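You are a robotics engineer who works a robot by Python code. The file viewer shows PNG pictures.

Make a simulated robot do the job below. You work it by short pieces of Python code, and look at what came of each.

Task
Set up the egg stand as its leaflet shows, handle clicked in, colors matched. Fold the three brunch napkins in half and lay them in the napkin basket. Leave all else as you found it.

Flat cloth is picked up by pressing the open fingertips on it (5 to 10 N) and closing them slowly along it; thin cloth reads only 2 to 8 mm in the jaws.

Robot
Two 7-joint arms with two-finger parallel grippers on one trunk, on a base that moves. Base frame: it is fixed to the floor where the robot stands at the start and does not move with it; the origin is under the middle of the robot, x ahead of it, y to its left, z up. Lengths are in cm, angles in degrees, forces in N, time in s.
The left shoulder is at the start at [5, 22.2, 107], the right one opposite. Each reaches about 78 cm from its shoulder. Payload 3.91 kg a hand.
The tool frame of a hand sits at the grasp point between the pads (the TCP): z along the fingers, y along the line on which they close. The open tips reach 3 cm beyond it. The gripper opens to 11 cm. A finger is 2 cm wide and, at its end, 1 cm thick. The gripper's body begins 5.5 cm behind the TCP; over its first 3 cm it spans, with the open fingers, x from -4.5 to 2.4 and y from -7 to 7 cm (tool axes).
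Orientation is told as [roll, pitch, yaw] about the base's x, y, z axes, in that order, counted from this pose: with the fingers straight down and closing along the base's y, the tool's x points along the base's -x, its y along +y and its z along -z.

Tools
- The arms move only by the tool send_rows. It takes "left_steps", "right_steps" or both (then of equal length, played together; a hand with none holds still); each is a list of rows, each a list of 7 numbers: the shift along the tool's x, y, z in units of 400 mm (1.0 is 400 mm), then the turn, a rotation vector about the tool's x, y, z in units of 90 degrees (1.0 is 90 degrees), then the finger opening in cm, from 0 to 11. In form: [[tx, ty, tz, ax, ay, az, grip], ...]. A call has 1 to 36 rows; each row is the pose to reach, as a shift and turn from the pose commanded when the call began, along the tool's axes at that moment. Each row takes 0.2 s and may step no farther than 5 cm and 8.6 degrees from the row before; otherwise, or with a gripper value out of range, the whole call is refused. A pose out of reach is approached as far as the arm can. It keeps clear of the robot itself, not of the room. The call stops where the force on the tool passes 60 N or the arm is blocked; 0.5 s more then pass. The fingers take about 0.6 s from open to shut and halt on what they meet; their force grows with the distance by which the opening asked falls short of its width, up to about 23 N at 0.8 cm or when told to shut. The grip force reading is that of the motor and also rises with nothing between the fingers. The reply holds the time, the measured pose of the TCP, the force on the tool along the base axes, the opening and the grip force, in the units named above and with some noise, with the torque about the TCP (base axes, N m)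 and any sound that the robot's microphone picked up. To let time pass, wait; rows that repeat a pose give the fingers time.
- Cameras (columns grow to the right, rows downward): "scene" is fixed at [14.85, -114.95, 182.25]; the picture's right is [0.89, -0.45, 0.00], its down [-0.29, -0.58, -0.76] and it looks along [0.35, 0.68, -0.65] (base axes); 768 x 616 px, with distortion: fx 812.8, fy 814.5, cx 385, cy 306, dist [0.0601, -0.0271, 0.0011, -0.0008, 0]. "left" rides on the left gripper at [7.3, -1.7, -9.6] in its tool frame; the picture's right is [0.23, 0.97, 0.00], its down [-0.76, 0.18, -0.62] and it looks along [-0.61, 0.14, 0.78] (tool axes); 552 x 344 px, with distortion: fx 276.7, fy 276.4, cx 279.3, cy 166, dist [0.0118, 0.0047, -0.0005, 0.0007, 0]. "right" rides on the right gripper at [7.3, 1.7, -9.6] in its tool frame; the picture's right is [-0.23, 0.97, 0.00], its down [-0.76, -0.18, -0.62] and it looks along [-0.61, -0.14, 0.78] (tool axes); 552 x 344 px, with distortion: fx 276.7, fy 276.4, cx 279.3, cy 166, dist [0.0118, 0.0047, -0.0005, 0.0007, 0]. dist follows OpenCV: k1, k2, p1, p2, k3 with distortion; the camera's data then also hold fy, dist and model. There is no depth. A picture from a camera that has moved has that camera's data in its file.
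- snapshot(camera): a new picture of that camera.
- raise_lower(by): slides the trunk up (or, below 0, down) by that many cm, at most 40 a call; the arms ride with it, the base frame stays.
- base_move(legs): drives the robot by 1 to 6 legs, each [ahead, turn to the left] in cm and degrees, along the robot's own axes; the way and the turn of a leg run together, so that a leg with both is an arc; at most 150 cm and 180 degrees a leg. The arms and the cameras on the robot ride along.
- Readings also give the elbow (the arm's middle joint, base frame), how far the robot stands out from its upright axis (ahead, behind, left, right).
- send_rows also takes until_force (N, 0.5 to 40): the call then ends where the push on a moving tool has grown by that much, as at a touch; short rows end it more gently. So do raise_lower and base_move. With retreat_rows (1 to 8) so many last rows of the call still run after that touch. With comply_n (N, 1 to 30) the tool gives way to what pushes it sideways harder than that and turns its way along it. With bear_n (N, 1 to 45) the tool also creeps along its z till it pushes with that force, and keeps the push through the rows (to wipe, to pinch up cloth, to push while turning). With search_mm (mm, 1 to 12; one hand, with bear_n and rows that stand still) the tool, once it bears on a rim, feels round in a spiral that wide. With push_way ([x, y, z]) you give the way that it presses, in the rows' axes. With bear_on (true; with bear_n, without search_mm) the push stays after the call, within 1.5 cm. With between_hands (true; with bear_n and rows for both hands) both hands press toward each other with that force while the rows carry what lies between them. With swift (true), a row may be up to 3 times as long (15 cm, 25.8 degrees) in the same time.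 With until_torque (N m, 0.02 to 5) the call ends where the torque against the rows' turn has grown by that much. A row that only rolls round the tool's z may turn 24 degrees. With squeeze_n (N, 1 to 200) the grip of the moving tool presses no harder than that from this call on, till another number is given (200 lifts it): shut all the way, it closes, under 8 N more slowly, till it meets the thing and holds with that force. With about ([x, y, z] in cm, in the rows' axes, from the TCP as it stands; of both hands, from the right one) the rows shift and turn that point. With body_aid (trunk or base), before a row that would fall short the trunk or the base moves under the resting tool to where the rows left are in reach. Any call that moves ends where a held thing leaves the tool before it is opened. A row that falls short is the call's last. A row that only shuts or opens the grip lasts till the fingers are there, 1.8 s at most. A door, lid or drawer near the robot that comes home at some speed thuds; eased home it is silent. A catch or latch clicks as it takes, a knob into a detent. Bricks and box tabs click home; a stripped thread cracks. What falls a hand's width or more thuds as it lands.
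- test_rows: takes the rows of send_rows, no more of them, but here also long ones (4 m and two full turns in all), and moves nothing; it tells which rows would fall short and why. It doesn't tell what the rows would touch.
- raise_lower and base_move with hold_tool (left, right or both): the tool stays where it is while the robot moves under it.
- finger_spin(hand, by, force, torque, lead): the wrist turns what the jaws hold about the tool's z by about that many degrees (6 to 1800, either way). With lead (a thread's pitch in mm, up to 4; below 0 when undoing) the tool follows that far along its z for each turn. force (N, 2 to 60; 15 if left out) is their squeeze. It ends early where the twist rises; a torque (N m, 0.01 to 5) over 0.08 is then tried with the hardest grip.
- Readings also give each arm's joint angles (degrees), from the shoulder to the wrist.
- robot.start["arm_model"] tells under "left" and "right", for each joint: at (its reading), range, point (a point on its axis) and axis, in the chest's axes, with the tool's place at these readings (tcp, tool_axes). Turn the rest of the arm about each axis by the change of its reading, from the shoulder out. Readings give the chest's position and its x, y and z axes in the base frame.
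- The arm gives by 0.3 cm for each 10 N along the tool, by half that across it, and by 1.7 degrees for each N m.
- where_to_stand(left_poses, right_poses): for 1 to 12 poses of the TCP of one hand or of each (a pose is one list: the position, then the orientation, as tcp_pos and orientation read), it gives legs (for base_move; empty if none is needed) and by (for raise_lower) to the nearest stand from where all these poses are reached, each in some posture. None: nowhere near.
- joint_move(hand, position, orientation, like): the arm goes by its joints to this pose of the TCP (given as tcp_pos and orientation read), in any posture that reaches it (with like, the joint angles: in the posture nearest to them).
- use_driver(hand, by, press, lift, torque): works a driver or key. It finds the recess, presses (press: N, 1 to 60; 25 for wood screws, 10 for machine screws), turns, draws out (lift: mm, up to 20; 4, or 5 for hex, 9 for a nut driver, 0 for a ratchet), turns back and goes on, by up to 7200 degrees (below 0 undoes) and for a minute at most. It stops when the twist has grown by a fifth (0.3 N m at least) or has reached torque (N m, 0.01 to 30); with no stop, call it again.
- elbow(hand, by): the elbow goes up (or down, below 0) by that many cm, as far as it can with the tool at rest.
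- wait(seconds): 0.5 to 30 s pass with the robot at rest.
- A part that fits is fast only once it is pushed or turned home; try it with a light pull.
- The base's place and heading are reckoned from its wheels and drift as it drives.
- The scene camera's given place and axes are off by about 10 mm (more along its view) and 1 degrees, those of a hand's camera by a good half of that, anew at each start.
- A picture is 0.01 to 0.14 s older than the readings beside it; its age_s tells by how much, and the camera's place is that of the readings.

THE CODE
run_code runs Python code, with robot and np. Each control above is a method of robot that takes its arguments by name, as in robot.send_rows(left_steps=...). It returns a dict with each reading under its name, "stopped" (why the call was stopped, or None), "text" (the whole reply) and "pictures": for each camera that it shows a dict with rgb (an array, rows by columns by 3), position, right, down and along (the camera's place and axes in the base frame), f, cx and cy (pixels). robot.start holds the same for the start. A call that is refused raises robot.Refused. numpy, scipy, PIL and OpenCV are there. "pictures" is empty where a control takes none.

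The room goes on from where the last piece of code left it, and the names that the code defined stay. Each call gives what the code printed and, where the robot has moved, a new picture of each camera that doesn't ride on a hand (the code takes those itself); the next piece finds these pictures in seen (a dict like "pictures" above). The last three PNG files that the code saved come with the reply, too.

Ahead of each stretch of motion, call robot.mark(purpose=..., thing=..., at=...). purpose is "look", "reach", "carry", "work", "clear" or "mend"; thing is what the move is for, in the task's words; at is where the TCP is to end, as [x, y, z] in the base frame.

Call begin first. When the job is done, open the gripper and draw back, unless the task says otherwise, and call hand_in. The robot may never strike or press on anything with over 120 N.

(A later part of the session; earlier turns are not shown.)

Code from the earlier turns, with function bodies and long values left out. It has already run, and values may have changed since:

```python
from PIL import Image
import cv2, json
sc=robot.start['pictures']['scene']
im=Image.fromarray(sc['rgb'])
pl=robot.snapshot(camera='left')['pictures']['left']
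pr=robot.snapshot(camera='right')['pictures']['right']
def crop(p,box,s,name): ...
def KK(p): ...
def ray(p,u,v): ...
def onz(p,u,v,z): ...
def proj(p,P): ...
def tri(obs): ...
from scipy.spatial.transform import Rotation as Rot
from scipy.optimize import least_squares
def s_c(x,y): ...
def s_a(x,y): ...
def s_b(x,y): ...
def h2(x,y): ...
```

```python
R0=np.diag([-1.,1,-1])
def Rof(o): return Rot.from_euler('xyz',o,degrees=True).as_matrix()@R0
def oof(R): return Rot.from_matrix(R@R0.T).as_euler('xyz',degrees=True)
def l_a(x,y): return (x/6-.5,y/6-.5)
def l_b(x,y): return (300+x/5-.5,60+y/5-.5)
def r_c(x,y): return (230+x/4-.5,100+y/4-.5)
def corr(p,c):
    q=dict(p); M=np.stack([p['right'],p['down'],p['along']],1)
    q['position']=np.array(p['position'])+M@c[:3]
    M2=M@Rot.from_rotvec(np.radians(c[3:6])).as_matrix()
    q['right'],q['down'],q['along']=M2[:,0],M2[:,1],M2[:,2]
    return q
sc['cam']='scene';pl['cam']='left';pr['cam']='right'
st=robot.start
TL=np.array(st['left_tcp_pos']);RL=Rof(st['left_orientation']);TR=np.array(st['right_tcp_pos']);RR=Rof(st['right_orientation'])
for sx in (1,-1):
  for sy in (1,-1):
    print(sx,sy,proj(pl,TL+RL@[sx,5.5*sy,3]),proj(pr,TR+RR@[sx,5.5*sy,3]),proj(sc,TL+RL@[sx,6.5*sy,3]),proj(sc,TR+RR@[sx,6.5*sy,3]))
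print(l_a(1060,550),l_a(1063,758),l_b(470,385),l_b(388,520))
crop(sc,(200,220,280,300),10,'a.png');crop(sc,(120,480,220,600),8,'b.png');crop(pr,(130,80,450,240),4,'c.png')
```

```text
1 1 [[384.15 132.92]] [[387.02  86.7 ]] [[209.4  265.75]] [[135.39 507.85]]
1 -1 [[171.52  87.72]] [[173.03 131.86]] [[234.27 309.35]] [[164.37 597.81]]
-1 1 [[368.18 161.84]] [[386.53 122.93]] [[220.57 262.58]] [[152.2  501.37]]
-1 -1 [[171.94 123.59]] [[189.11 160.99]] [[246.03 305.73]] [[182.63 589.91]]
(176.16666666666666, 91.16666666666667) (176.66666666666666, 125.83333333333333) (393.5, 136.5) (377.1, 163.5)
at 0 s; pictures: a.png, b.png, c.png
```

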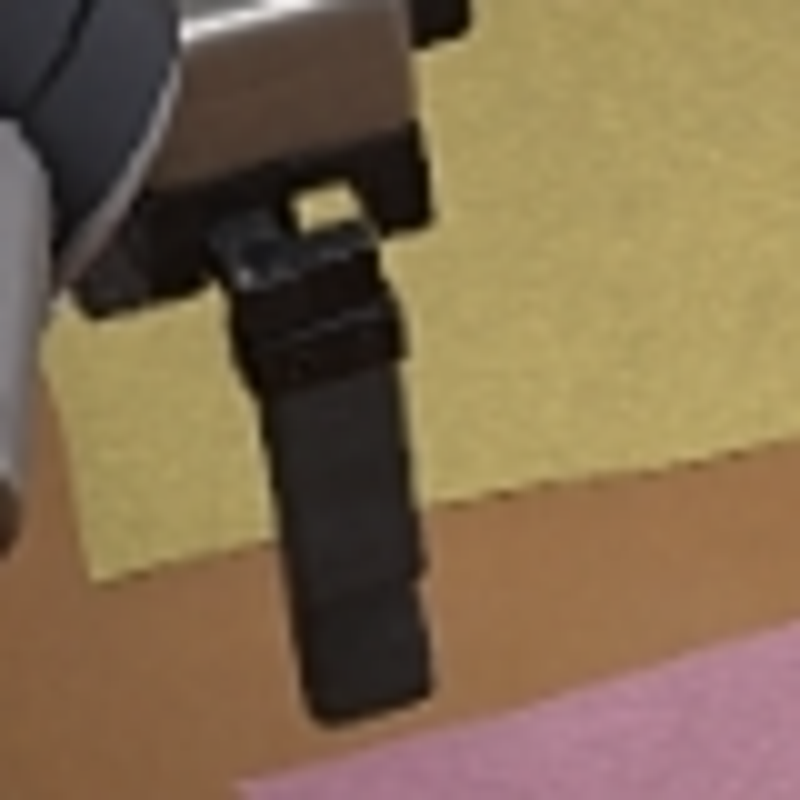

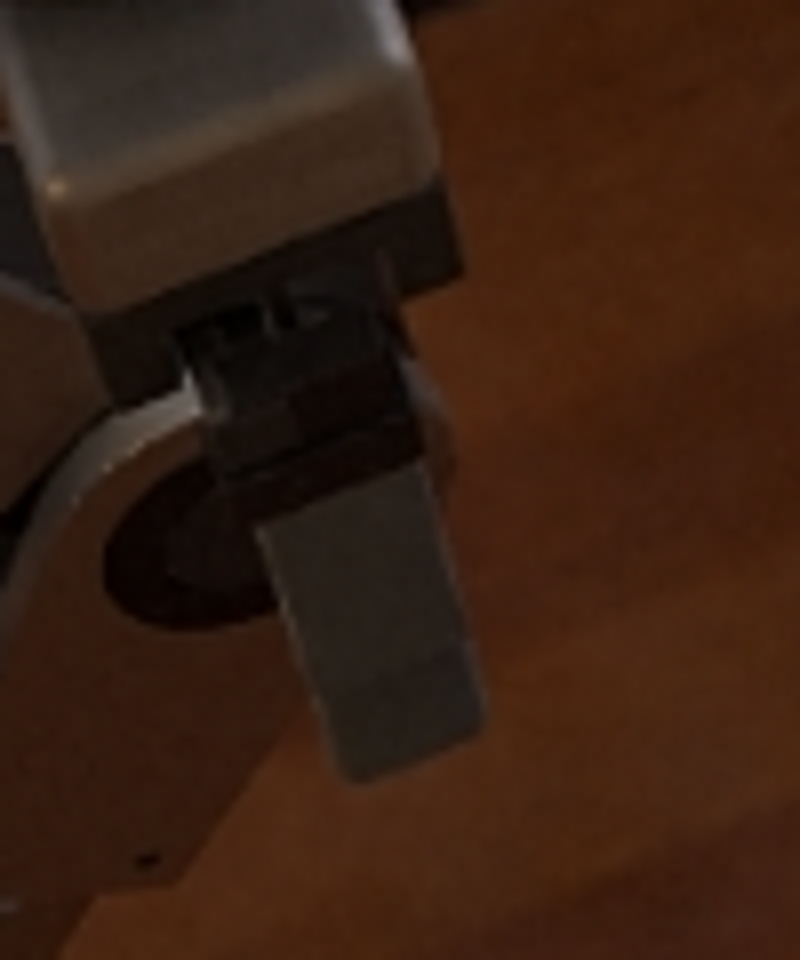

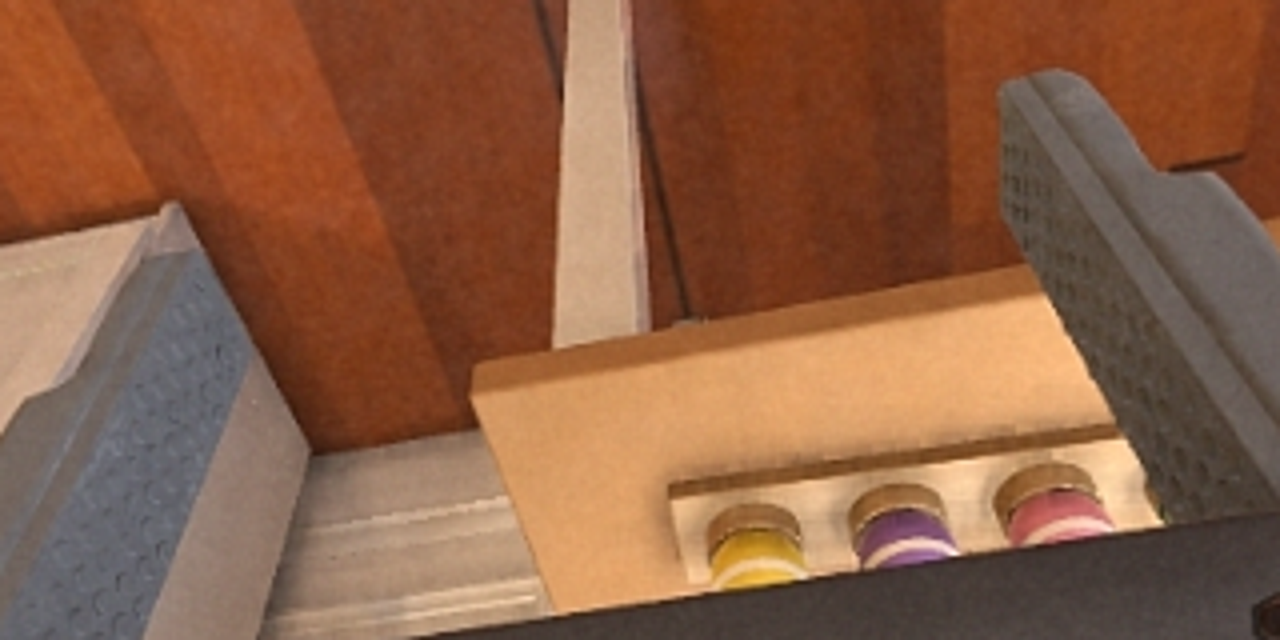

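```python
# observations: name -> list of (picture,u,v); plane pts carry a height over the table
OBS={};HZ={};FIX=[]
def add(n,p,uv,h=None):
    OBS.setdefault(n,[]).append((p,uv[0],uv[1]))
    if h is not None: HZ[n]=h
for n,uv in dict(p1=s_c(456,794),p2=s_c(657,1140),p3=s_c(1184,954),p4=s_c(942,645),y1=s_c(398,712),y2=s_c(891,596),g3=s_c(679,287)).items(): add(n,sc,uv,0.15)
for n,uv in dict(p1=l_b(485,135),p2=l_a(983,213),p3=l_a(1010,1244),p4=l_b(120,844),y1=l_b(778,179),y2=l_b(260,858),g3=l_b(1058,997)).items(): add(n,pl,uv)
add('p2',pr,r_c(1224,211))
add('bNL',sc,s_a(67,193));add('bNL',pl,l_a(630,340));add('bNL',pr,r_c(1058,313))
add('bNR',sc,s_a(472,975));add('bNR',pr,r_c(271,418))
add('bFR',sc,s_a(653,895));add('bFR',pr,r_c(289,500))
def r_d(x,y): return (130+x/4-.5,80+y/4-.5)
FIX+= [(sc,TL+RL@[1,-6.5,3],(200+30.9-.5,220+72.8-.5),2),(sc,TL+RL@[-1,-6.5,3],(200+43.5-.5,220+69.8-.5),2),
       (sc,TR+RR@[1,-6.5,3],(120+345/8-.5,480+790/8-.5),2),(sc,TR+RR@[-1,-6.5,3],(120+490/8-.5,480+735/8-.5),2),
       (pl,TL+RL@[1,-5.5,3],l_a(1060,550),2),(pl,TL+RL@[-1,-5.5,3],l_a(1063,758),2),(pl,TL+RL@[1,5.5,3],l_b(470,385),2),(pl,TL+RL@[-1,5.5,3],l_b(388,520),2),
       (pr,TR+RR@[1,5.5,3],r_d(1000,88),2),(pr,TR+RR@[-1,5.5,3],r_d(1003,212),2),(pr,TR+RR@[1,-5.5,3],r_d(196,250),2),(pr,TR+RR@[-1,-5.5,3],r_d(256,348),2)]
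CC={'scene':np.zeros(6),'left':np.zeros(6),'right':np.zeros(6)};ZT=76.
ZPRIOR=None
def C(p): return corr(p,CC[p['cam']])
def BA(verbose=True):
    global ZT
    names=list(OBS);X0=[]
    for n in names:
        o=OBS[n]
        if n in HZ: X0.append(onz(C(o[-1][0]),o[-1][1],o[-1][2],ZT+HZ[n]))
        else: X0.append(tri([(C(p),u,v) for p,u,v in o])[0])
    x0=np.concatenate([CC['scene'],CC['left'],CC['right'],[ZT],np.ravel(X0)])
    def res(x,rep=False):
        cc={'scene':x[:6],'left':x[6:12],'right':x[12:18]};zt=x[18];X=x[19:].reshape(-1,3);r=[];cache={}
        def cp(p):
            if id(p) not in cache: cache[id(p)]=corr(p,cc[p['cam']])
            return cache[id(p)]
        for n,P in zip(names,X):
            for p,u,v in OBS[n]:
                e=proj(cp(p),P)[0]-[u,v]; r+=list(e/0.7)
                if rep and np.hypot(*e)>1.0: print('   res',n,p['cam'],e)
            if n in HZ: r.append((P[2]-zt-HZ[n])/0.1)
        for p,P,uv,s in FIX:
            e=proj(cp(p),P)[0]-uv; r+=list(e/s)
            if rep and np.hypot(*e)>1.5: print('   fix',p['cam'],e)
        r+=list(x[:6]/[1,1,1.5,1,1,1]);r+=list(x[6:12]/[.4,.4,.5,.6,.6,.6]);r+=list(x[12:18]/[.4,.4,.5,.6,.6,.6])
        if ZPRIOR: r.append((zt-ZPRIOR)/0.05)
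        return np.array(r)
    s=least_squares(res,x0,loss='soft_l1',f_scale=2.);x=s.x
    CC['scene'],CC['left'],CC['right']=x[:6],x[6:12],x[12:18];ZT=x[18]
    if verbose: res(x,True);print(CC,ZT,s.cost)
    return dict(zip(names,x[19:].reshape(-1,3)))
PT=BA();print(PT)
S=C(sc)
def sz(uv,h=0): return onz(C(sc),*uv,ZT+h)
for n,uv,h in [('y3',s_c(738,344),0),('g1',s_c(127,184),0),('g2',s_c(533,93),0),('handlefoot',s_b(210,1055),1),('tabNL',s_c(38,175),0),('tabFR',(719,458),0),('tabFL',(352,93),0),
  ('stand',s_b(566,307),1.5),('standL',s_b(277,315),1.5),('standR',s_b(855,315),1.5),
  ('ringY',s_b(539,190),2),('ringG',s_b(372,272),2),('ringB',s_b(471,384),2),('ringV',s_b(705,365),2),('ringP',s_b(740,245),2),('sock',s_b(565,282),2.4),
  ('cupV',s_a(575,128),5),('cupY',s_a(573,337),5),('cupP',s_a(838,277),5),('cupB',s_a(1127,322),5),('cupG',s_a(1107,533),5),
  ('eggB',s_a(181,165),4),('eggG',s_a(255,303),4),('eggP',s_a(336,450),4),('eggV',s_a(422,608),4),('eggY',s_a(516,780),4),
  ('bask',(346,184),7),('bask',(432,159),7),('bask',(420,274),7),('leaf',(451,321),0),('leaf',(589,486),0)]:
    print(n,sz(uv,h))
```

```text
fix right [-0.25  1.64]
{'scene': array([-0.14, -0.31, -0.19, -1.28,  0.28, -0.25]), 'left': array([-0.39, -0.17,  0.32,  0.04,  0.08,  0.24]), 'right': array([-0.07, -0.35, -0.87,  0.26,  0.33, -0.04])} 77.65313316162595 7.280094700582999
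{'p1': array([41.71,  6.2 , 77.8 ]), 'p2': array([ 42.11, -19.8 ,  77.79]), 'p3': array([ 68.25, -19.77,  77.83]), 'p4': array([67.87,  6.26, 77.78]), 'y1': array([41.17, 13.4 , 77.81]), 'y2': array([67.31, 11.2 , 77.82]), 'g3': array([68.27, 43.93, 77.8 ]), 'bNL': array([ 45.34, -25.52,  78.65]), 'bNR': array([ 44.13, -58.36,  78.82]), 'bFR': array([ 49.93, -58.49,  78.86])}
y3 [69.18 37.07 77.65]
g1 [42.25 70.03 77.65]
g2 [68.43 69.91 77.65]
handlefoot [61.02  8.62 78.65]
tabNL [37.65 73.43 77.65]
tabFR [100.2  -66.27  77.65]
tabFL [100.73  72.3   77.65]
stand [88.1  40.78 79.15]
standL [78.93 44.72 79.15]
standR [96.82 35.88 79.15]
ringY [90.3  47.54 79.65]
ringG [82.71 45.08 79.65]
ringB [82.73 37.   79.65]
ringV [90.35 34.57 79.65]
ringP [94.99 41.04 79.65]
sock [88.14 40.92 80.05]
cupV [ 60.31 -34.01  82.65]
cupY [ 56.05 -41.89  82.65]
cupP [ 64.83 -43.53  82.65]
cupB [ 72.1  -49.24  82.65]
cupG [ 66.93 -55.85  82.65]
eggB [ 48.24 -28.78  81.65]
eggG [ 47.96 -35.31  81.65]
eggP [ 47.74 -41.83  81.65]
eggV [ 47.5  -48.34  81.65]
eggY [ 47.27 -54.92  81.65]
bask [75.9  22.48 84.65]
bask [97.74 23.08 84.65]
bask [ 75.46 -11.73  84.65]
leaf [ 78.29 -19.35  77.65]
leaf [ 78.27 -61.45  77.65]
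at 0 s; pictures: none, as the robot has not moved
```

```python
def wts(**k):
    try:
        r=robot.where_to_stand(**k);print(r['text'] if r else r)
        return r
    except Exception as e: print('ERR',e)
wts(left_poses=[[88,41,92,0,0,0]])
wts(left_poses=[[95,41,86,0,0,0]])
wts(left_poses=[[95,41,86,0,0,0],[90,47.5,86,0,0,60],[90,47.5,100,0,0,60]])
wts(right_poses=[[95,41,86,0,0,0]])
wts(left_poses=[[95,41,86,0,0,0]],right_poses=[[95,41,86,0,0,0]])
wts(left_poses=[[95,41,86,0,0,0]],right_poses=[[60,-45,84,0,0,0]])
wts(left_poses=[[95,41,86,0,0,0],[60,-45,84,0,0,0]])
wts(left_poses=[[105,41,86,0,0,0]])
im=cv2.convertScaleAbs(sc['rgb'],alpha=1.8)
Image.fromarray(im).crop((0,0,300,616)).resize((750,1540),Image.BICUBIC).save('a.png')
```

```text
legs: [[0.0, 53.1], [37.5, 0.0], [0.0, -113.1]]
by: -20.0
legs: [[0.0, 53.1], [37.5, 0.0], [0.0, -113.1]]
by: -20.0
legs: None
by: None
legs: [[0.0, 59.0], [43.73, 0.0], [0.0, 1.0]]
by: -20.0
legs: None
by: None
legs: None
by: None
legs: None
by: None
legs: None
by: None
at 0 s; pictures: scene, a.png
```

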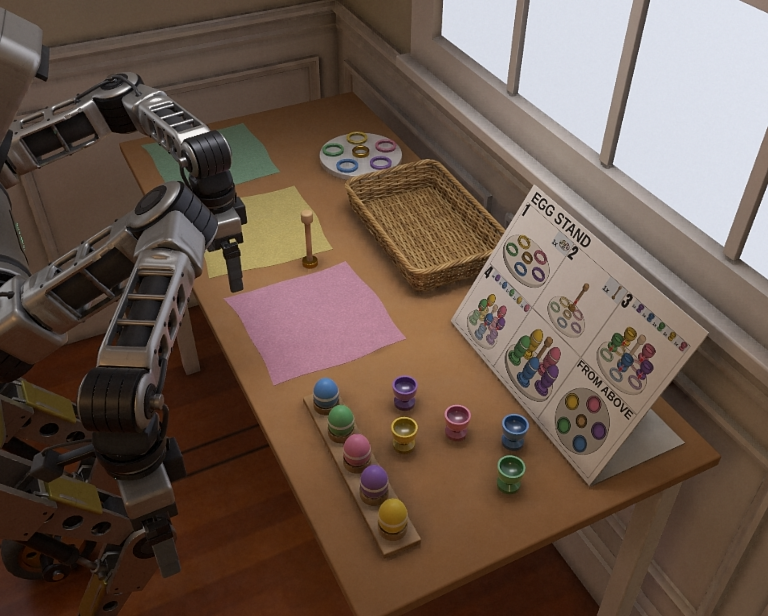

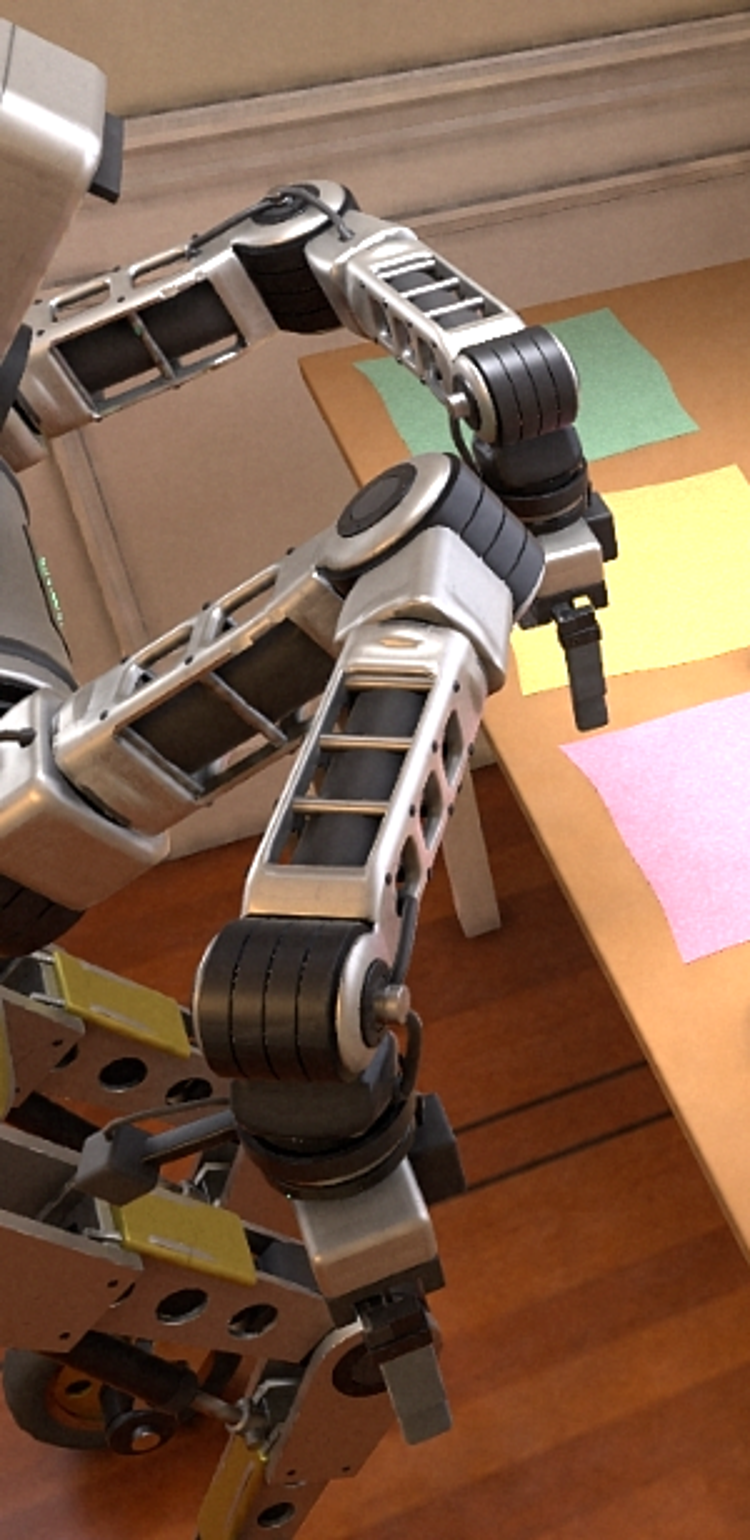

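```python
def symm(uvR,uvL):
    o1,d1=ray(C(sc),*uvR);o2,d2=ray(C(sc),*uvL);m=np.array([1,-1,1]);o2=o2*m;d2=d2*m
    A=np.zeros((3,3));b=np.zeros(3)
    for o,d in((o1,d1),(o2,d2)):
        M=np.eye(3)-np.outer(d,d);A+=M;b+=M@o
    X=np.linalg.solve(A,b);return X,np.linalg.norm(np.cross(X-o1,d1))
print(symm((102,513),(75,422)),symm((48,500),(22,397)))
def ony(p,uv,y):
    o,d=ray(p,*uv);return o+d*(y-o[1])/d[1]
for y in(-10,-15,-20,-25): print(y,'knee',ony(C(sc),(144,544),y),ony(C(sc),(170,535),y),'thigh',ony(C(sc),(55,505),y),ony(C(sc),(0,450),y),ony(C(sc),(20,535),y))
print('wheel',onz(C(sc),30,560,8),'leg foot',onz(C(sc),193,373,0), onz(C(pr),279,54,0))
AM=robot.start['arm_model']
def FK(h,q):
    m=AM[h];R=np.eye(3);t=np.zeros(3);ax=[];pt=[]
    for i in range(7):
        a=np.array(m['axis'][i]);a=a/np.linalg.norm(a);p=np.array(m['point'][i])
        ax.append(R@a);pt.append(R@p+t)
        Ri=Rot.from_rotvec(a*np.radians(q[i]-m['at'][i])).as_matrix()
        t=t+R@(p-Ri@p);R=R@Ri
    return R@np.array(m['tcp'])+t,R@np.array(m['tool_axes']).T,np.array(ax),np.array(pt)
def IK(h,P,R,q0,it=80):
    rg=np.array(AM[h]['range']);q=np.array(q0,float)
    for k in range(it):
        p,Rc,ax,pt=FK(h,q)
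        e=np.r_[P-p,20*Rot.from_matrix(R@Rc.T).as_rotvec()]
        if np.linalg.norm(e)<0.02:break
        J=np.vstack([np.cross(ax,p-pt).T,20*ax.T])
        n=np.linalg.norm(e)
        if n>6:e=e*6/n
        free=np.ones(7,bool)
        for _ in range(3):
            Jf=J*free;dq=np.degrees(Jf.T@np.linalg.solve(Jf@Jf.T+1.0*np.eye(6),e))
            bad=((q+dq<rg[:,0]+2)|(q+dq>rg[:,1]-2))&free
            if not bad.any():break
            free&=~bad
        q=np.clip(q+dq,rg[:,0]+2,rg[:,1]-2)
    return q,n if k>0 and np.linalg.norm(e)>=0.02 else 0.
q=AM['left']['at']
for d in (45,50,54,56,57,58,59,60):
    qq,e=IK('left',np.array([5+d,22.2,-19]),R0,q);print(d,qq,round(e,2))
for P in ([88,41,92],[80,41,92],[75,41,92],[70,41,92],[65,41,92],[95,0,86],[100,0,86],[90,0,86],[-95,0,86],[-105,0,86],[-115,0,86]):
    print(P);wts(left_poses=[P+[0,0,0 if P[0]>0 else 180]])
```

```text
(array([  8.88, -12.28,  52.09]), np.float64(0.04767946832315467)) (array([  1.63, -13.39,  62.31]), np.float64(0.12169597598493623))
-10 knee [ 14.08 -10.    34.78] [ 19.34 -10.    34.25] thigh [  2.02 -10.    56.28] [ -2.13 -10.    74.42] [ -5.12 -10.    51.83]
-15 knee [ 14.11 -15.    41.83] [ 19.12 -15.    41.33] thigh [  2.62 -15.    62.31] [ -1.33 -15.    79.58] [ -4.17 -15.    58.07]
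-20 knee [ 14.14 -20.    48.88] [ 18.9 -20.   48.4] thigh [  3.23 -20.    68.33] [ -0.52 -20.    84.74] [ -3.22 -20.    64.3 ]
-25 knee [ 14.18 -25.    55.93] [ 18.68 -25.    55.48] thigh [  3.84 -25.    74.36] [  0.28 -25.    89.9 ] [ -2.28 -25.    70.54]
wheel [-10.73  17.06   8.  ] leg foot [42.21 66.6   0.  ] [ 40.46 -60.84   0.  ]
45 [  92.81   42.91  -94.12   87.72  -87.85   87.87 -135.31] 0.0
50 [  92.26   34.78  -93.96   71.03  -87.37   88.07 -143.87] 0.0
54 [  91.7    26.45  -93.8    53.98  -86.98   88.42 -152.57] 0.0
56 [  91.33   20.97  -93.7    42.78  -86.79   88.7  -158.26] 0.0
57 [  91.09   17.38  -93.65   35.45  -86.69   88.92 -161.99] 0.0
58 [  90.78   12.59  -93.58   25.69  -86.6    89.19 -166.94] 0.0
59 [  90.09   11.78  -90.47   24.26  -90.02   88.66 -166.95] 0.69
60 [  90.19    8.91  -91.3    19.32  -90.     87.63 -167.01] 1.52
[88, 41, 92]
legs: [[0.0, 53.1], [37.5, 0.0], [0.0, -113.1]]
by: -20.0
[80, 41, 92]
legs: [[0.0, 45.0], [21.21, 0.0], [0.0, -105.0]]
by: 0.0
[75, 41, 92]
legs: [[0.0, 33.7], [27.04, 0.0], [0.0, -33.7]]
by: 0.0
[70, 41, 92]
legs: [[22.5, 0.0]]
by: 0.0
[65, 41, 92]
legs: [[0.0, 26.6], [16.77, 0.0], [0.0, -26.6]]
by: 0.0
[95, 0, 86]
legs: [[0.0, 18.4], [23.72, 0.0], [0.0, -108.4]]
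by: -20.0
[100, 0, 86]
legs: None
by: None
[90, 0, 86]
legs: [[0.0, 18.4], [23.72, 0.0], [0.0, -108.4]]
by: -20.0
[-95, 0, 86]
legs: [[-60.0, 0.0]]
by: 0.0
[-105, 0, 86]
legs: [[0.0, 6.3], [-67.92, 0.0], [0.0, -6.3]]
by: 0.0
[-115, 0, 86]
legs: [[0.0, 11.3], [-76.49, 0.0], [0.0, -11.3]]
by: 0.0
at 0 s; pictures: scene
```

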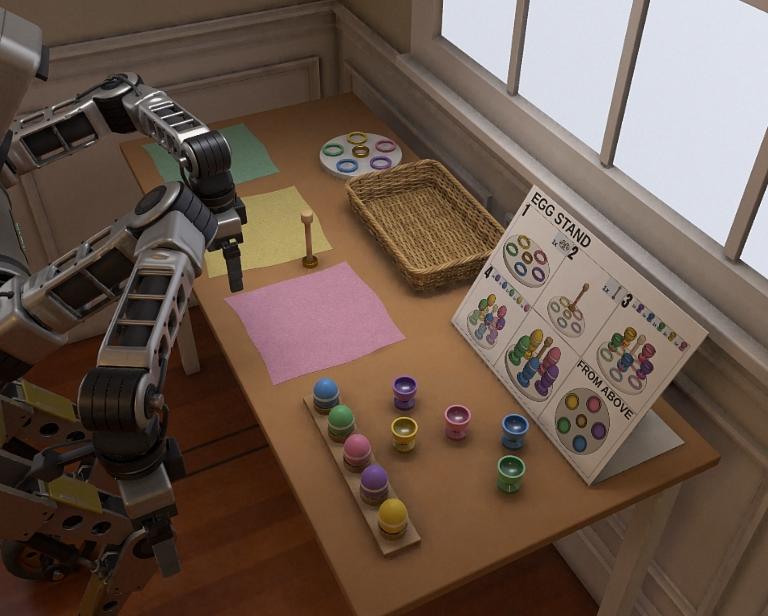

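```python
def height(p,uv,xy):
    o,d=ray(C(p),*uv);t=(np.array(xy[:2])-o[:2])@d[:2]/(d[:2]@d[:2]);return (o+t*d)
hf=sz(s_b(210,1073),0);print('handle foot',hf,'top',height(sc,s_b(189,722),hf)-[0,0,ZT])
def width(p,uv1,uv2,P):
    o,d1=ray(C(p),*uv1);o,d2=ray(C(p),*uv2);return np.linalg.norm(d1-d2)*np.linalg.norm(P-o)
print('foot',width(sc,s_b(155,1065),s_b(266,1065),hf),'knob',width(sc,s_b(147,750),s_b(231,750),hf+[0,0,12]),'stem',width(sc,s_b(179,900),s_b(219,900),hf+[0,0,6]))
cf=sz(s_a(1096,622),0);print('cupG',cf,height(sc,s_a(1107,533),cf)-[0,0,ZT],width(sc,s_a(1037,533),s_a(1177,533),cf+[0,0,5]),width(sc,s_a(1036,615),s_a(1154,615),cf))
P=np.array([82.7,37,79.6]);print('ring',width(sc,s_b(393,388),s_b(549,388),P),width(sc,s_b(418,388),s_b(524,388),P),'sock',width(sc,s_b(505,288),s_b(626,288),P+[5,4,0]))
P=np.array([47.3,-54.9,81.6]);print('egg',width(sc,s_a(442,785),s_a(589,785),P))
print('cabinet',onz(C(pr),173,131,0),onz(C(pr),207,193,0),onz(C(pr),0,166,0))
print('wall', onz(C(sc),100,336,0),onz(C(sc),160,322,0))
for P in ([85,-5,86],[86,-15,86],[86,10,86],[84,36,86],[86,45,86],[82,-5,86]):
    print(P);wts(left_poses=[P+[0,0,0]])
def rel(T,R,P,Rn,g):
    return list(R.T@(np.array(P)-T)/40)+list(Rot.from_matrix(R.T@Rn).as_rotvec()/(np.pi/2))+[g]
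for d in (52,55,57,58.5):
    print(d,robot.test_rows(left_steps=[rel(TL,RL,[5+d*.7,22.2+d*.714,92],Rof([0,0,90]),5)])['text'])
```

```text
handle foot [61.13  9.02 77.65] top [61.24  8.98 12.52]
foot 3.2546615879762615 knob 2.3449504078438297 stem 1.1445286996825184
cupG [ 67.34 -55.59  77.65] [ 67.24 -55.5    4.41] 4.190134181217284 3.629602387821418
ring 5.264296520701927 3.5772153017878674 sock 4.177536613234779
egg 4.250241089251821
cabinet [  63.71 -117.82   -0.  ] [ 105.56 -117.58    0.  ] [  63.62 -213.71    0.  ]
wall [20.64 95.86  0.  ] [39.44 93.81  0.  ]
[85, -5, 86]
legs: [[0.0, -26.6], [16.77, 0.0], [0.0, -33.4]]
by: 0.0
[86, -15, 86]
legs: [[0.0, -45.0], [21.21, 0.0], [0.0, -15.0]]
by: 0.0
[86, 10, 86]
legs: [[0.0, 18.4], [23.72, 0.0], [0.0, -78.4]]
by: -20.0
[84, 36, 86]
legs: [[0.0, 56.3], [27.04, 0.0], [0.0, -116.3]]
by: 0.0
[86, 45, 86]
legs: [[0.0, 53.1], [37.5, 0.0], [0.0, -113.1]]
by: -20.0
[82, -5, 86]
legs: [[15.0, 0.0], [0.0, -60.0]]
by: 0.0
52 every row is in reach
55 every row is in reach
57 every row is in reach
58.5 every row is in reach
at 0 s; pictures: scene
```

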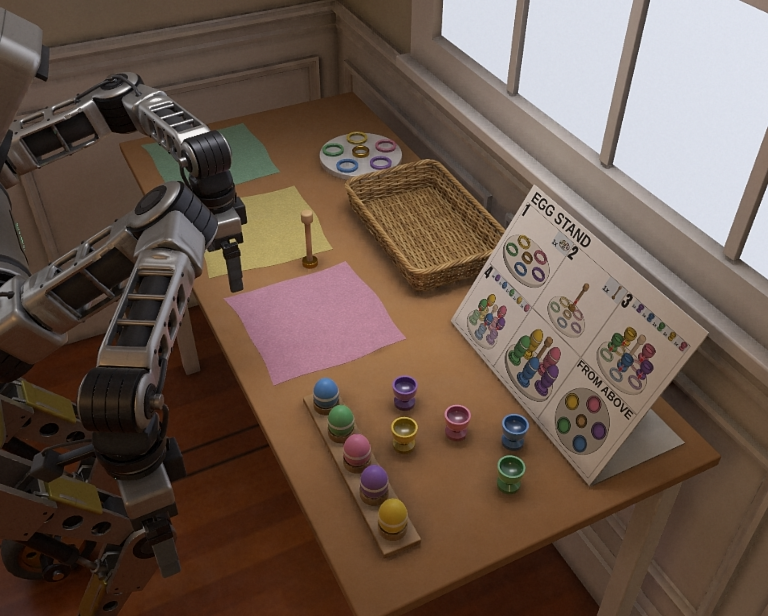

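```python
for y in (-20,-5,10,25,32,40):
    print(y);wts(left_poses=[[84,y,86,0,0,0]],right_poses=[[-55,y,86,0,0,180]])
print('x22.5');wts(left_poses=[[92,10,86,0,0,0]],right_poses=[[-47,10,86,0,0,180]])
print('hi');wts(left_poses=[[92,10,115,0,0,0]],right_poses=[[-47,10,115,0,0,180]])
print('hi');wts(left_poses=[[92,10,105,0,0,0]])
print('front');wts(left_poses=[[78,22,86,0,0,0]],right_poses=[[78,-22,86,0,0,0]])
print('front');wts(left_poses=[[82,22,86,0,0,0]],right_poses=[[82,-22,86,0,0,0]])
```

```text
-20
legs: [[0.0, -45.0], [21.21, 0.0], [0.0, -45.0]]
by: 0.0
-5
legs: [[15.0, 0.0], [0.0, -90.0]]
by: 0.0
10
legs: [[0.0, 45.0], [21.21, 0.0], [0.0, -135.0]]
by: 0.0
25
legs: [[0.0, 63.4], [33.54, 0.0], [0.0, -153.4]]
by: 0.0
32
legs: [[0.0, 68.2], [40.39, 0.0], [0.0, -158.2]]
by: 0.0
40
legs: [[0.0, 71.6], [47.43, 0.0], [0.0, -161.6]]
by: 0.0
x22.5
legs: [[0.0, 26.6], [16.77, 0.0], [0.0, -86.6]]
by: 0.0
hi
legs: None
by: None
hi
legs: [[0.0, 45.0], [21.21, 0.0], [0.0, -135.0]]
by: 10.0
front
legs: [[22.5, 0.0]]
by: 0.0
front
legs: [[22.5, 0.0]]
by: 0.0
at 0 s; pictures: scene
```

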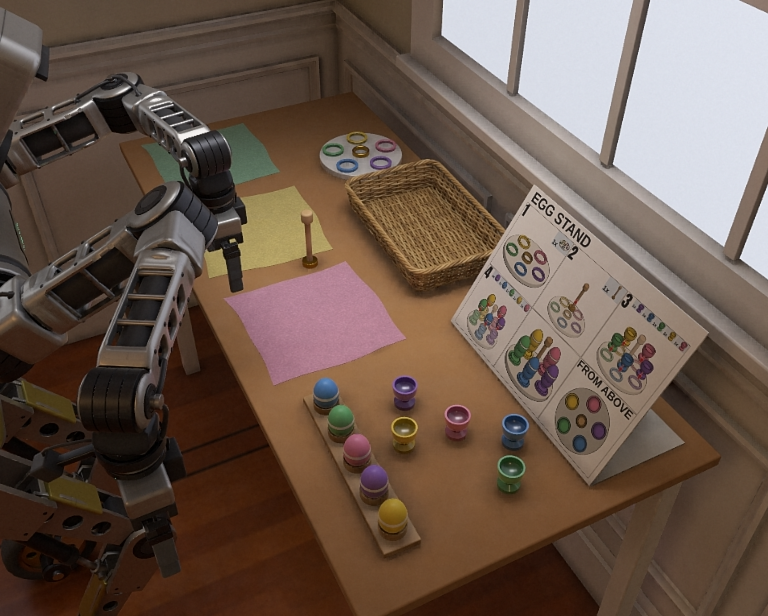

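```python
LAST={}
def upd(r,show=True):
    global LAST
    LAST=r
    if show:
        print('t',r['time_s'],'stop',r['stopped'],'| base',r.get('robot x, y, heading'),'chest z',r['chest position'][2])
        for h in SHOW: print(' ',h,r[h+'_tcp_pos'],r[h+'_orientation'],'F',r[h+'_ft_force'],'gap',r[h+'_finger_gap'],'gf',r[h+'_gripper_force'],'q',r[h+'_joint angles'])
        for l in r['text'].split('\n'):
            if not any(l.startswith(k) for k in('time_s','left_','right_','trunk travel','robot x','stands out','chest ')): print('  >',l)
    return r
SHOW=['left']
def pose(h='left'): return np.array(LAST[h+'_tcp_pos'],float),Rof(LAST[h+'_orientation'])
PICS={}
def snap(cam,name=None,save=None,s=2):
    p=robot.snapshot(camera=cam)['pictures'][cam];p['cam']=cam
    if cam!='scene': p['T'],p['R']=pose(cam)
    if name: PICS[name]=p
    if save: crop(p,(0,0,p['rgb'].shape[1],p['rgb'].shape[0]),s,save)
    return p
robot.mark(purpose='reach',thing='handle',at=[61.2,9,90])
r=upd(robot.base_move(legs=[[23.6,-90],[-47,0]]))
print(r['text'])
p=snap('left','b0','l.png')
```

```text
t 6.4 stop None | base [17.1, 31.01, -92.1] chest z 107.05
  left [7.91, -8.44, 99.29] [-0.1, 0.0, -92.1] F [0.6, 0.5, -1.4] gap 11.0 gf 0.0 q [104.8, 0.1, -86.2, 81.0, -75.9, 95.9, -97.7]
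  > cut short: leg 1
time_s: 6.4
left_tcp_pos: [7.91, -8.44, 99.29]
left_orientation: [-0.1, 0.0, -92.1]
left_ft_force: [0.6, 0.5, -1.4]
left_ft_torque: [0.0, 0.0, -0.13]
left_finger_gap: 11.0
left_gripper_force: 0.0
left_joint angles: [104.8, 0.1, -86.2, 81.0, -75.9, 95.9, -97.7]
left_elbow: [36.2, -3.8, 114.8]
right_tcp_pos: [-38.71, 16.86, 103.67]
right_orientation: [-0.1, -0.1, -92.2]
right_ft_force: [-1.3, 1.0, 0.4]
right_ft_torque: [-0.08, -0.23, -0.06]
right_finger_gap: 11.0
right_gripper_force: 0.0
right_joint angles: [122.4, 10.6, 76.1, 106.5, 57.6, 87.2, 59.8]
right_elbow: [-13.5, 2.7, 122.9]
trunk travel left (down, up): [-31.2, 17.0]
robot x, y, heading: [17.1, 31.01, -92.1]
stands out: [44.0, 29.0, 29.0, 62.0]
chest position: [17.25, 30.79, 107.05]
chest axes: [[-0.0389, -0.9992, 0.0013], [0.9992, -0.0389, 0.0], [0.0001, 0.0013, 1.0]]
cut short: leg 1
at 6 s; pictures: scene, l.png
```

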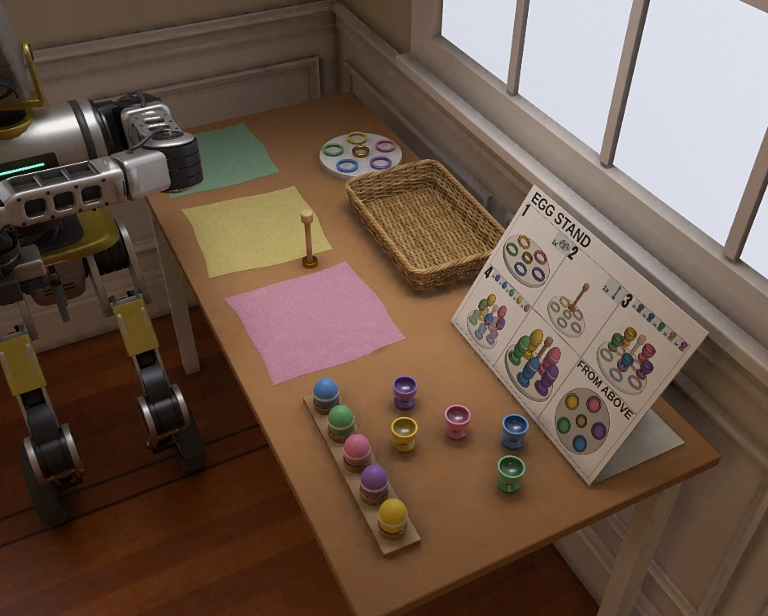

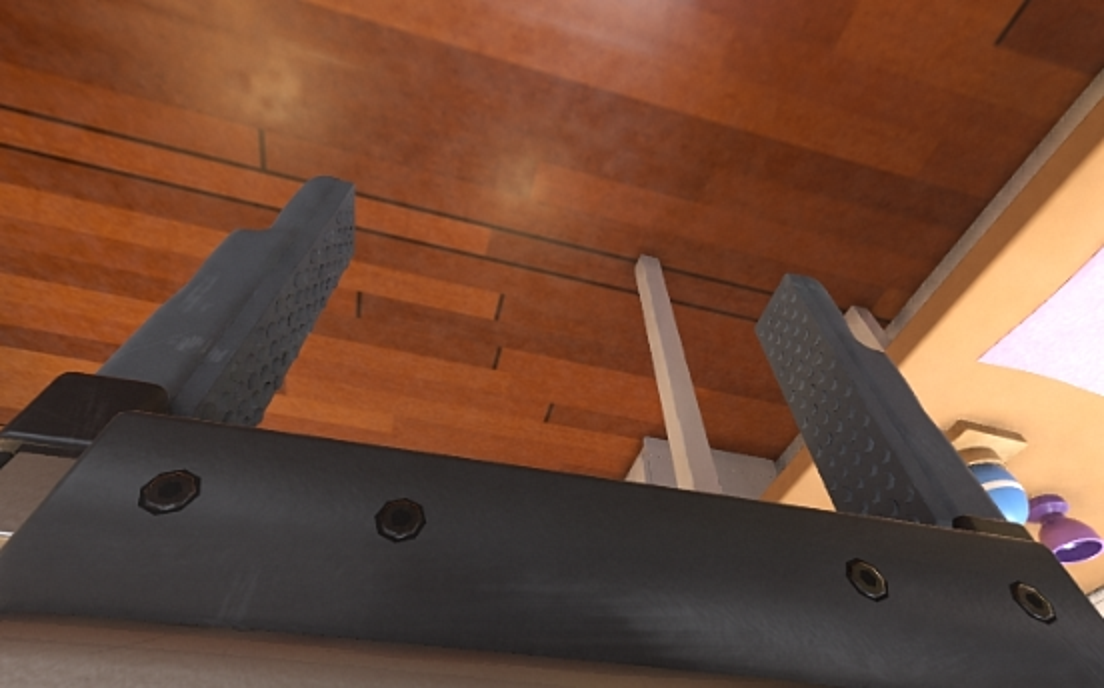

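```python
p=PICS['b0']
print(onz(C(p),*h2(979,361),ZT+.15),PT['p2'], onz(C(p),*h2(649,258),0), onz(C(p),*h2(960,425),ZT+1),PT['bNL'])
print([onz(C(p),*h2(*uv),ZT) for uv in [(1104,103),(890,352),(770,492)]])
s=seen['scene'];s['cam']='scene'
crop(s,(0,150,260,540),3.5,'a.png')
crop(p,(400,20,552,290),5,'b.png')
wts(left_poses=[[88,41,92,0,0,0]])
```

```text
[ 41.6  -22.21  77.8 ] [ 42.11 -19.8   77.79] [ 38.51 -61.13   0.  ] [ 43.56 -27.96  78.65] [ 45.34 -25.52  78.65]
[array([36.18, -4.78, 77.65]), array([ 34.89, -22.72,  77.65]), array([ 33.47, -40.36,  77.65])]
legs: [[-7.5, 0.0], [0.0, 15.0]]
by: 0.0
at 6 s; pictures: scene, a.png, b.png
```

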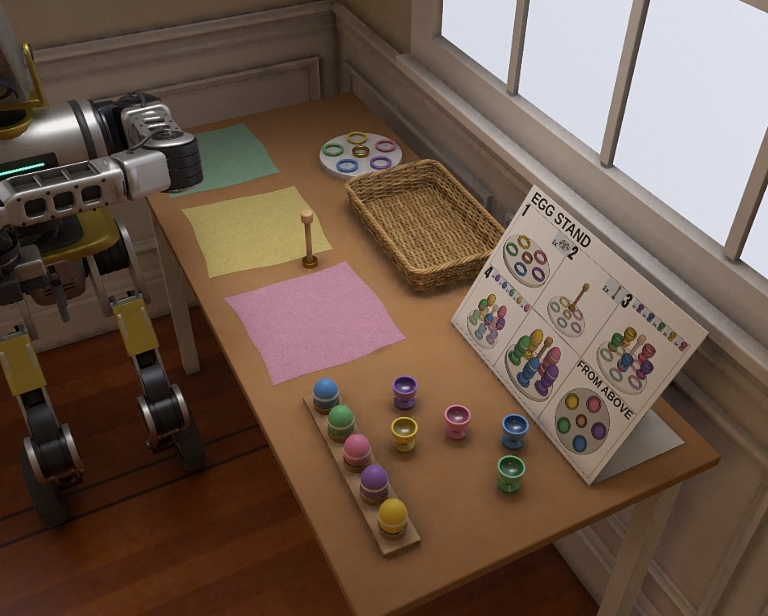

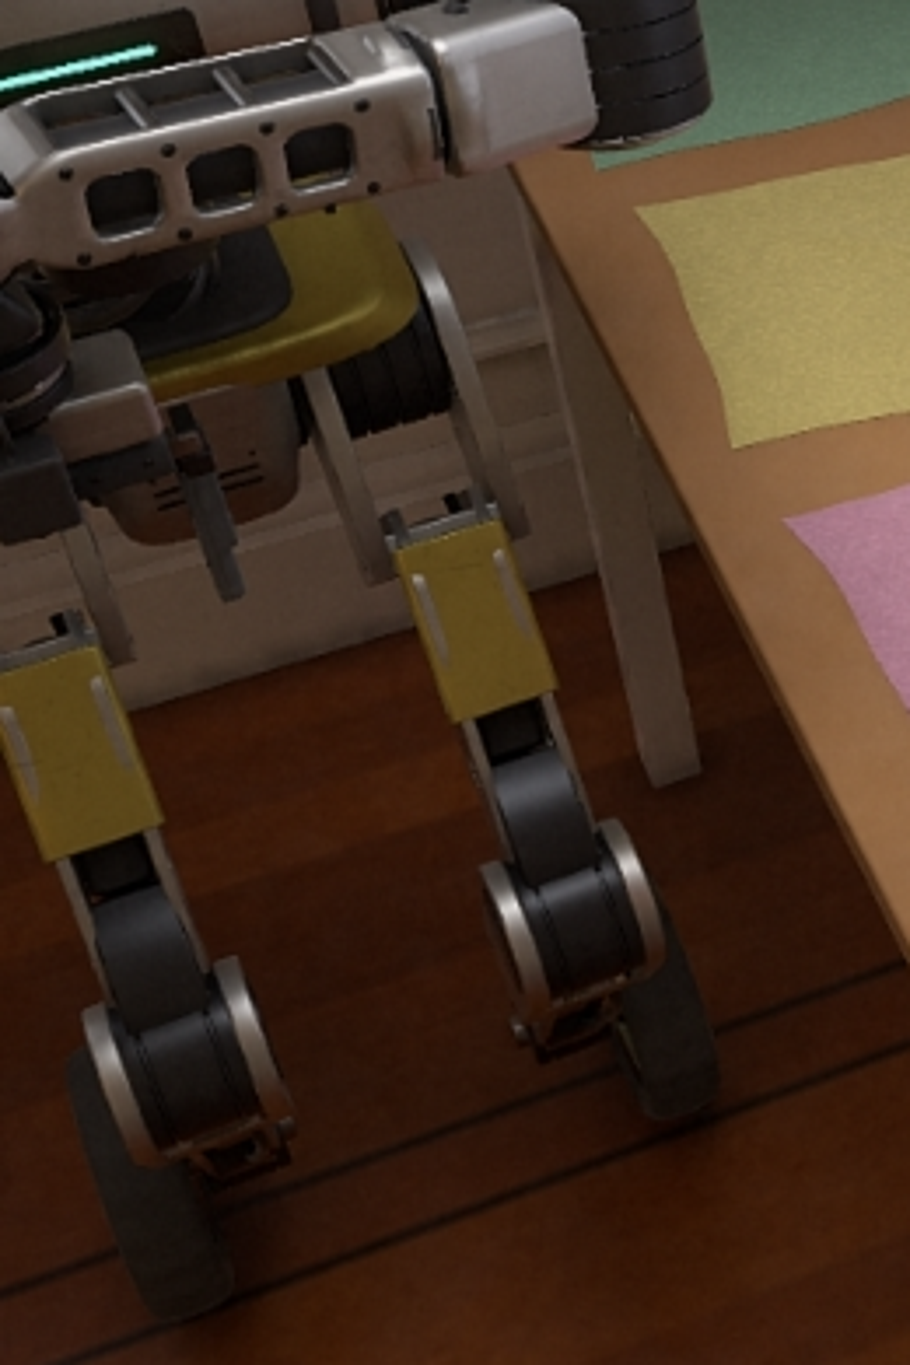

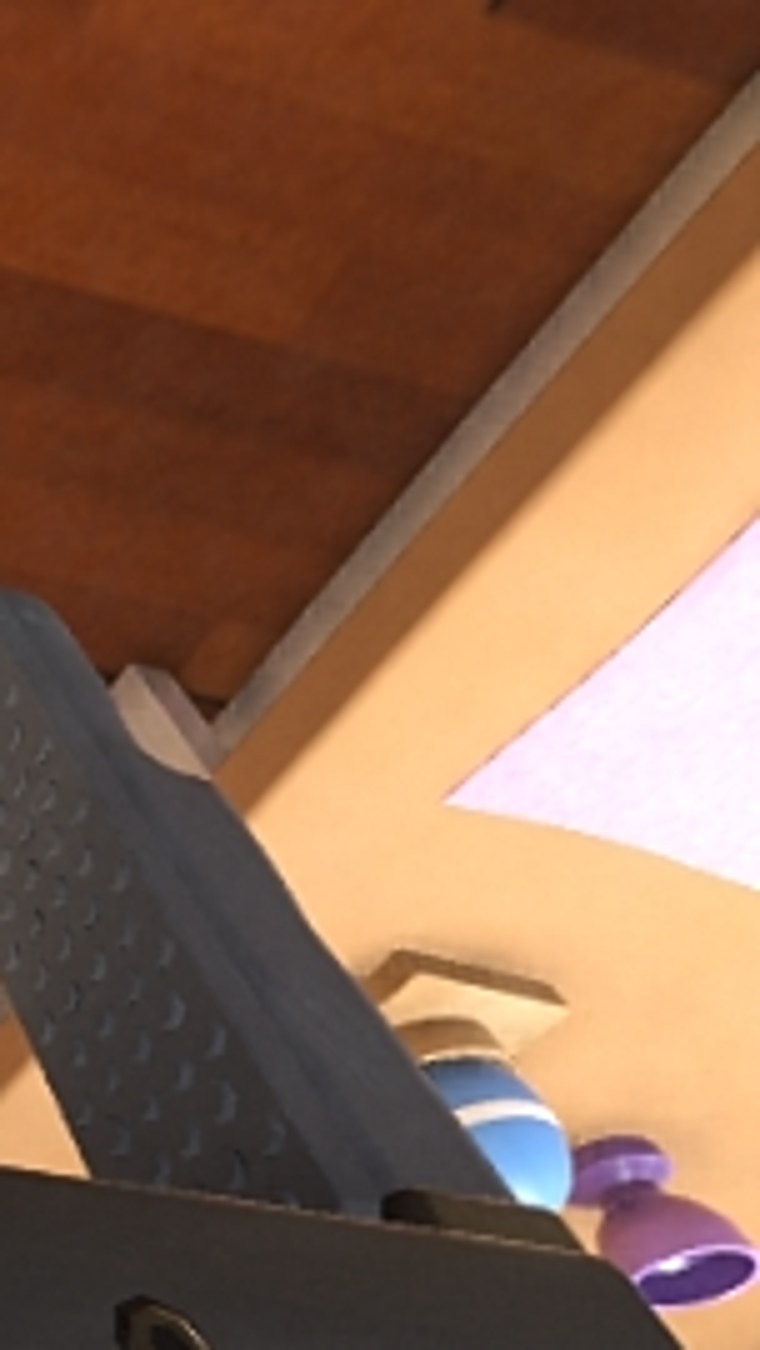

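```python
def lb(x,y): return (400+x/5-.5,20+y/5-.5)
e1=onz(C(p),*lb(758,240),ZT);e2=onz(C(p),*lb(245,820),ZT);print(e1,e2,np.degrees(np.arctan2(*(e1-e2)[:2])))
print(onz(C(p),*lb(443,802),ZT+.15),onz(C(p),*lb(415,978),ZT+1.1),onz(C(p),*lb(567,1005),ZT+1.1),onz(C(pl),*l_a(665,640),ZT+1.1))
print('edge world',sz((150,202)),sz((250,400)),sz((355,600)), onz(C(pl),*h2(520,5),ZT), onz(C(pl),*h2(1100,150),ZT))
for y in (30,35,40): print('hip',ony(C(sc),(127,232),y))
T,R=pose('left')
print('tip pred',proj(C(sc),T+R@[0,6,3]),'seen',(232/3.5,150+600/3.5))
print('wheels',onz(C(sc),685/3.5,150+1110/3.5,1),onz(C(sc),193/3.5,150+1312/3.5,1))
```

```text
[37.53 -6.29 77.65] [ 36.35 -24.06  77.65] 3.7786799325101494
[ 41.46 -22.21  77.8 ] [ 44.35 -28.44  78.75] [ 49.91 -28.68  78.75] [ 51.16 -25.7   78.75]
edge world [37.71 45.06 77.65] [ 37.31 -21.1   77.65] [ 37.76 -62.12  77.65] [ 36.97 -10.73  77.65] [36.78 22.11 77.65]
hip [29.74 30.   81.89]
hip [30.26 35.   78.42]
hip [30.78 40.   74.94]
tip pred [[ 66.49 317.16]] seen (66.28571428571429, 321.42857142857144)
wheels [32.32 30.96  1.  ] [-4.59 29.74  1.  ]
at 6 s; pictures: none, as the robot has not moved
```

```python
from scipy.spatial.transform import Slerp
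def Rz(a): return Rot.from_euler('z',a,degrees=True).as_matrix()
WB=np.array([14.0,31.4,-88.3]);OB=np.array(LAST['robot x, y, heading'])
def w2o(P):
    P=np.array(P,float);return Rz(OB[2]-WB[2])@(P-[WB[0],WB[1],0])+[OB[0],OB[1],0]
def o2w(P):
    P=np.array(P,float);return Rz(WB[2]-OB[2])@(P-[OB[0],OB[1],0])+[WB[0],WB[1],0]
def Rw(yaw,lean=0,laz=0):
    # tool down at world yaw; the tips lean by 'lean' toward world azimuth laz; result in the reckoned frame
    ax=np.array([np.sin(np.radians(laz)),-np.cos(np.radians(laz)),0])
    return Rz(OB[2]-WB[2])@Rot.from_rotvec(ax*np.radians(lean)).as_matrix()@Rz(yaw)@R0
GRIP={'left':11.,'right':11.}
def dense(h,wps,rad=5.,start=None):
    T,R=start if start is not None else pose(h)
    Ps=[T]+[np.array(w[0],float) for w in wps];Rs=[R];Gs=[GRIP[h]]
    for w in wps:
        Rs.append(w[1] if len(w)>1 and w[1] is not None else Rs[-1]);Gs.append(w[2] if len(w)>2 and w[2] is not None else Gs[-1])
    n=len(Ps)-1;Ps=np.array(Ps)
    L=np.array([max(np.linalg.norm(Ps[i+1]-Ps[i]),np.degrees(Rot.from_matrix(Rs[i].T@Rs[i+1]).magnitude())*0.58,1e-3) for i in range(n)])
    cum=np.r_[0,np.cumsum(L)];sl=Slerp(cum,Rot.from_matrix(np.array(Rs)))
    def lin(s): return np.array([np.interp(s,cum,Ps[:,k]) for k in range(3)])
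    rr=[0]+[min(rad,L[i-1]*.5,L[i]*.5) for i in range(1,n)]+[0]
    def f(s):
        P=lin(s)
        for i in range(1,n):
            if abs(s-cum[i])<rr[i]:
                u=(s-cum[i]+rr[i])/(2*rr[i]);P=(1-u)**2*lin(cum[i]-rr[i])+2*u*(1-u)*Ps[i]+u*u*lin(cum[i]+rr[i])
        return P,sl(np.clip(s,0,cum[-1])).as_matrix(),float(np.interp(s,cum,Gs))
    return f,cum[-1],(T,R)
def profile(L,vmax=4.7,v0=1.2,v1=0.6,acc=1.3):
    for n in range(1,80):
        v=np.array([min(vmax,v0+acc*i,v1+acc*(n-1-i)) for i in range(n)])
        if v.sum()>=L: return np.cumsum(v)/v.sum()
def rows(h,wps,rad=5.,fr=None,**k):
    f,L,(T,R)=dense(h,wps,rad)
    if fr is None: fr=profile(L,**k)
    return [[float(x) for x in rel(T,R,*f(u*L))] for u in fr]
def go(h,wps,rad=5.,hold=0,test=True,opt={},show=True,**k):
    rw=rows(h,wps,rad,**k);rw+=[rw[-1]]*hold
    if test:
        t=robot.test_rows(**{h+'_steps':rw})['text']
        if 'every row is in reach' not in t: print('TEST:',t);raise RuntimeError('not in reach')
    r=robot.send_rows(**{h+'_steps':rw},**opt);GRIP[h]=rw[-1][6]
    return upd(r,show)
HW=np.array([61.15,9.0,ZT])
wp=[(w2o([35,-6,102]),Rw(-14),8.5),(w2o(HW+[0,0,21]),Rw(60),6)]
print(len(rows('left',wp,rad=15)))
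robot.mark(purpose='reach',thing='handle',at=list(w2o(HW+[0,0,12])))
go('left',wp,rad=15)
p=snap('left','h0','l.png')
```

```text
22
t 11.3 stop None | base [17.1, 30.98, -92.1] chest z 107.01
  left [62.63, 5.38, 98.7] [0.0, -0.2, 56.1] F [-0.2, -0.6, -1.6] gap 5.99 gf 0.0 q [103.9, 108.0, -77.6, 121.2, -80.0, 114.2, -16.8]
  > left joints allow a turn about the tool's z of: [150.0, -190.0]
at 11 s; pictures: scene, l.png
```

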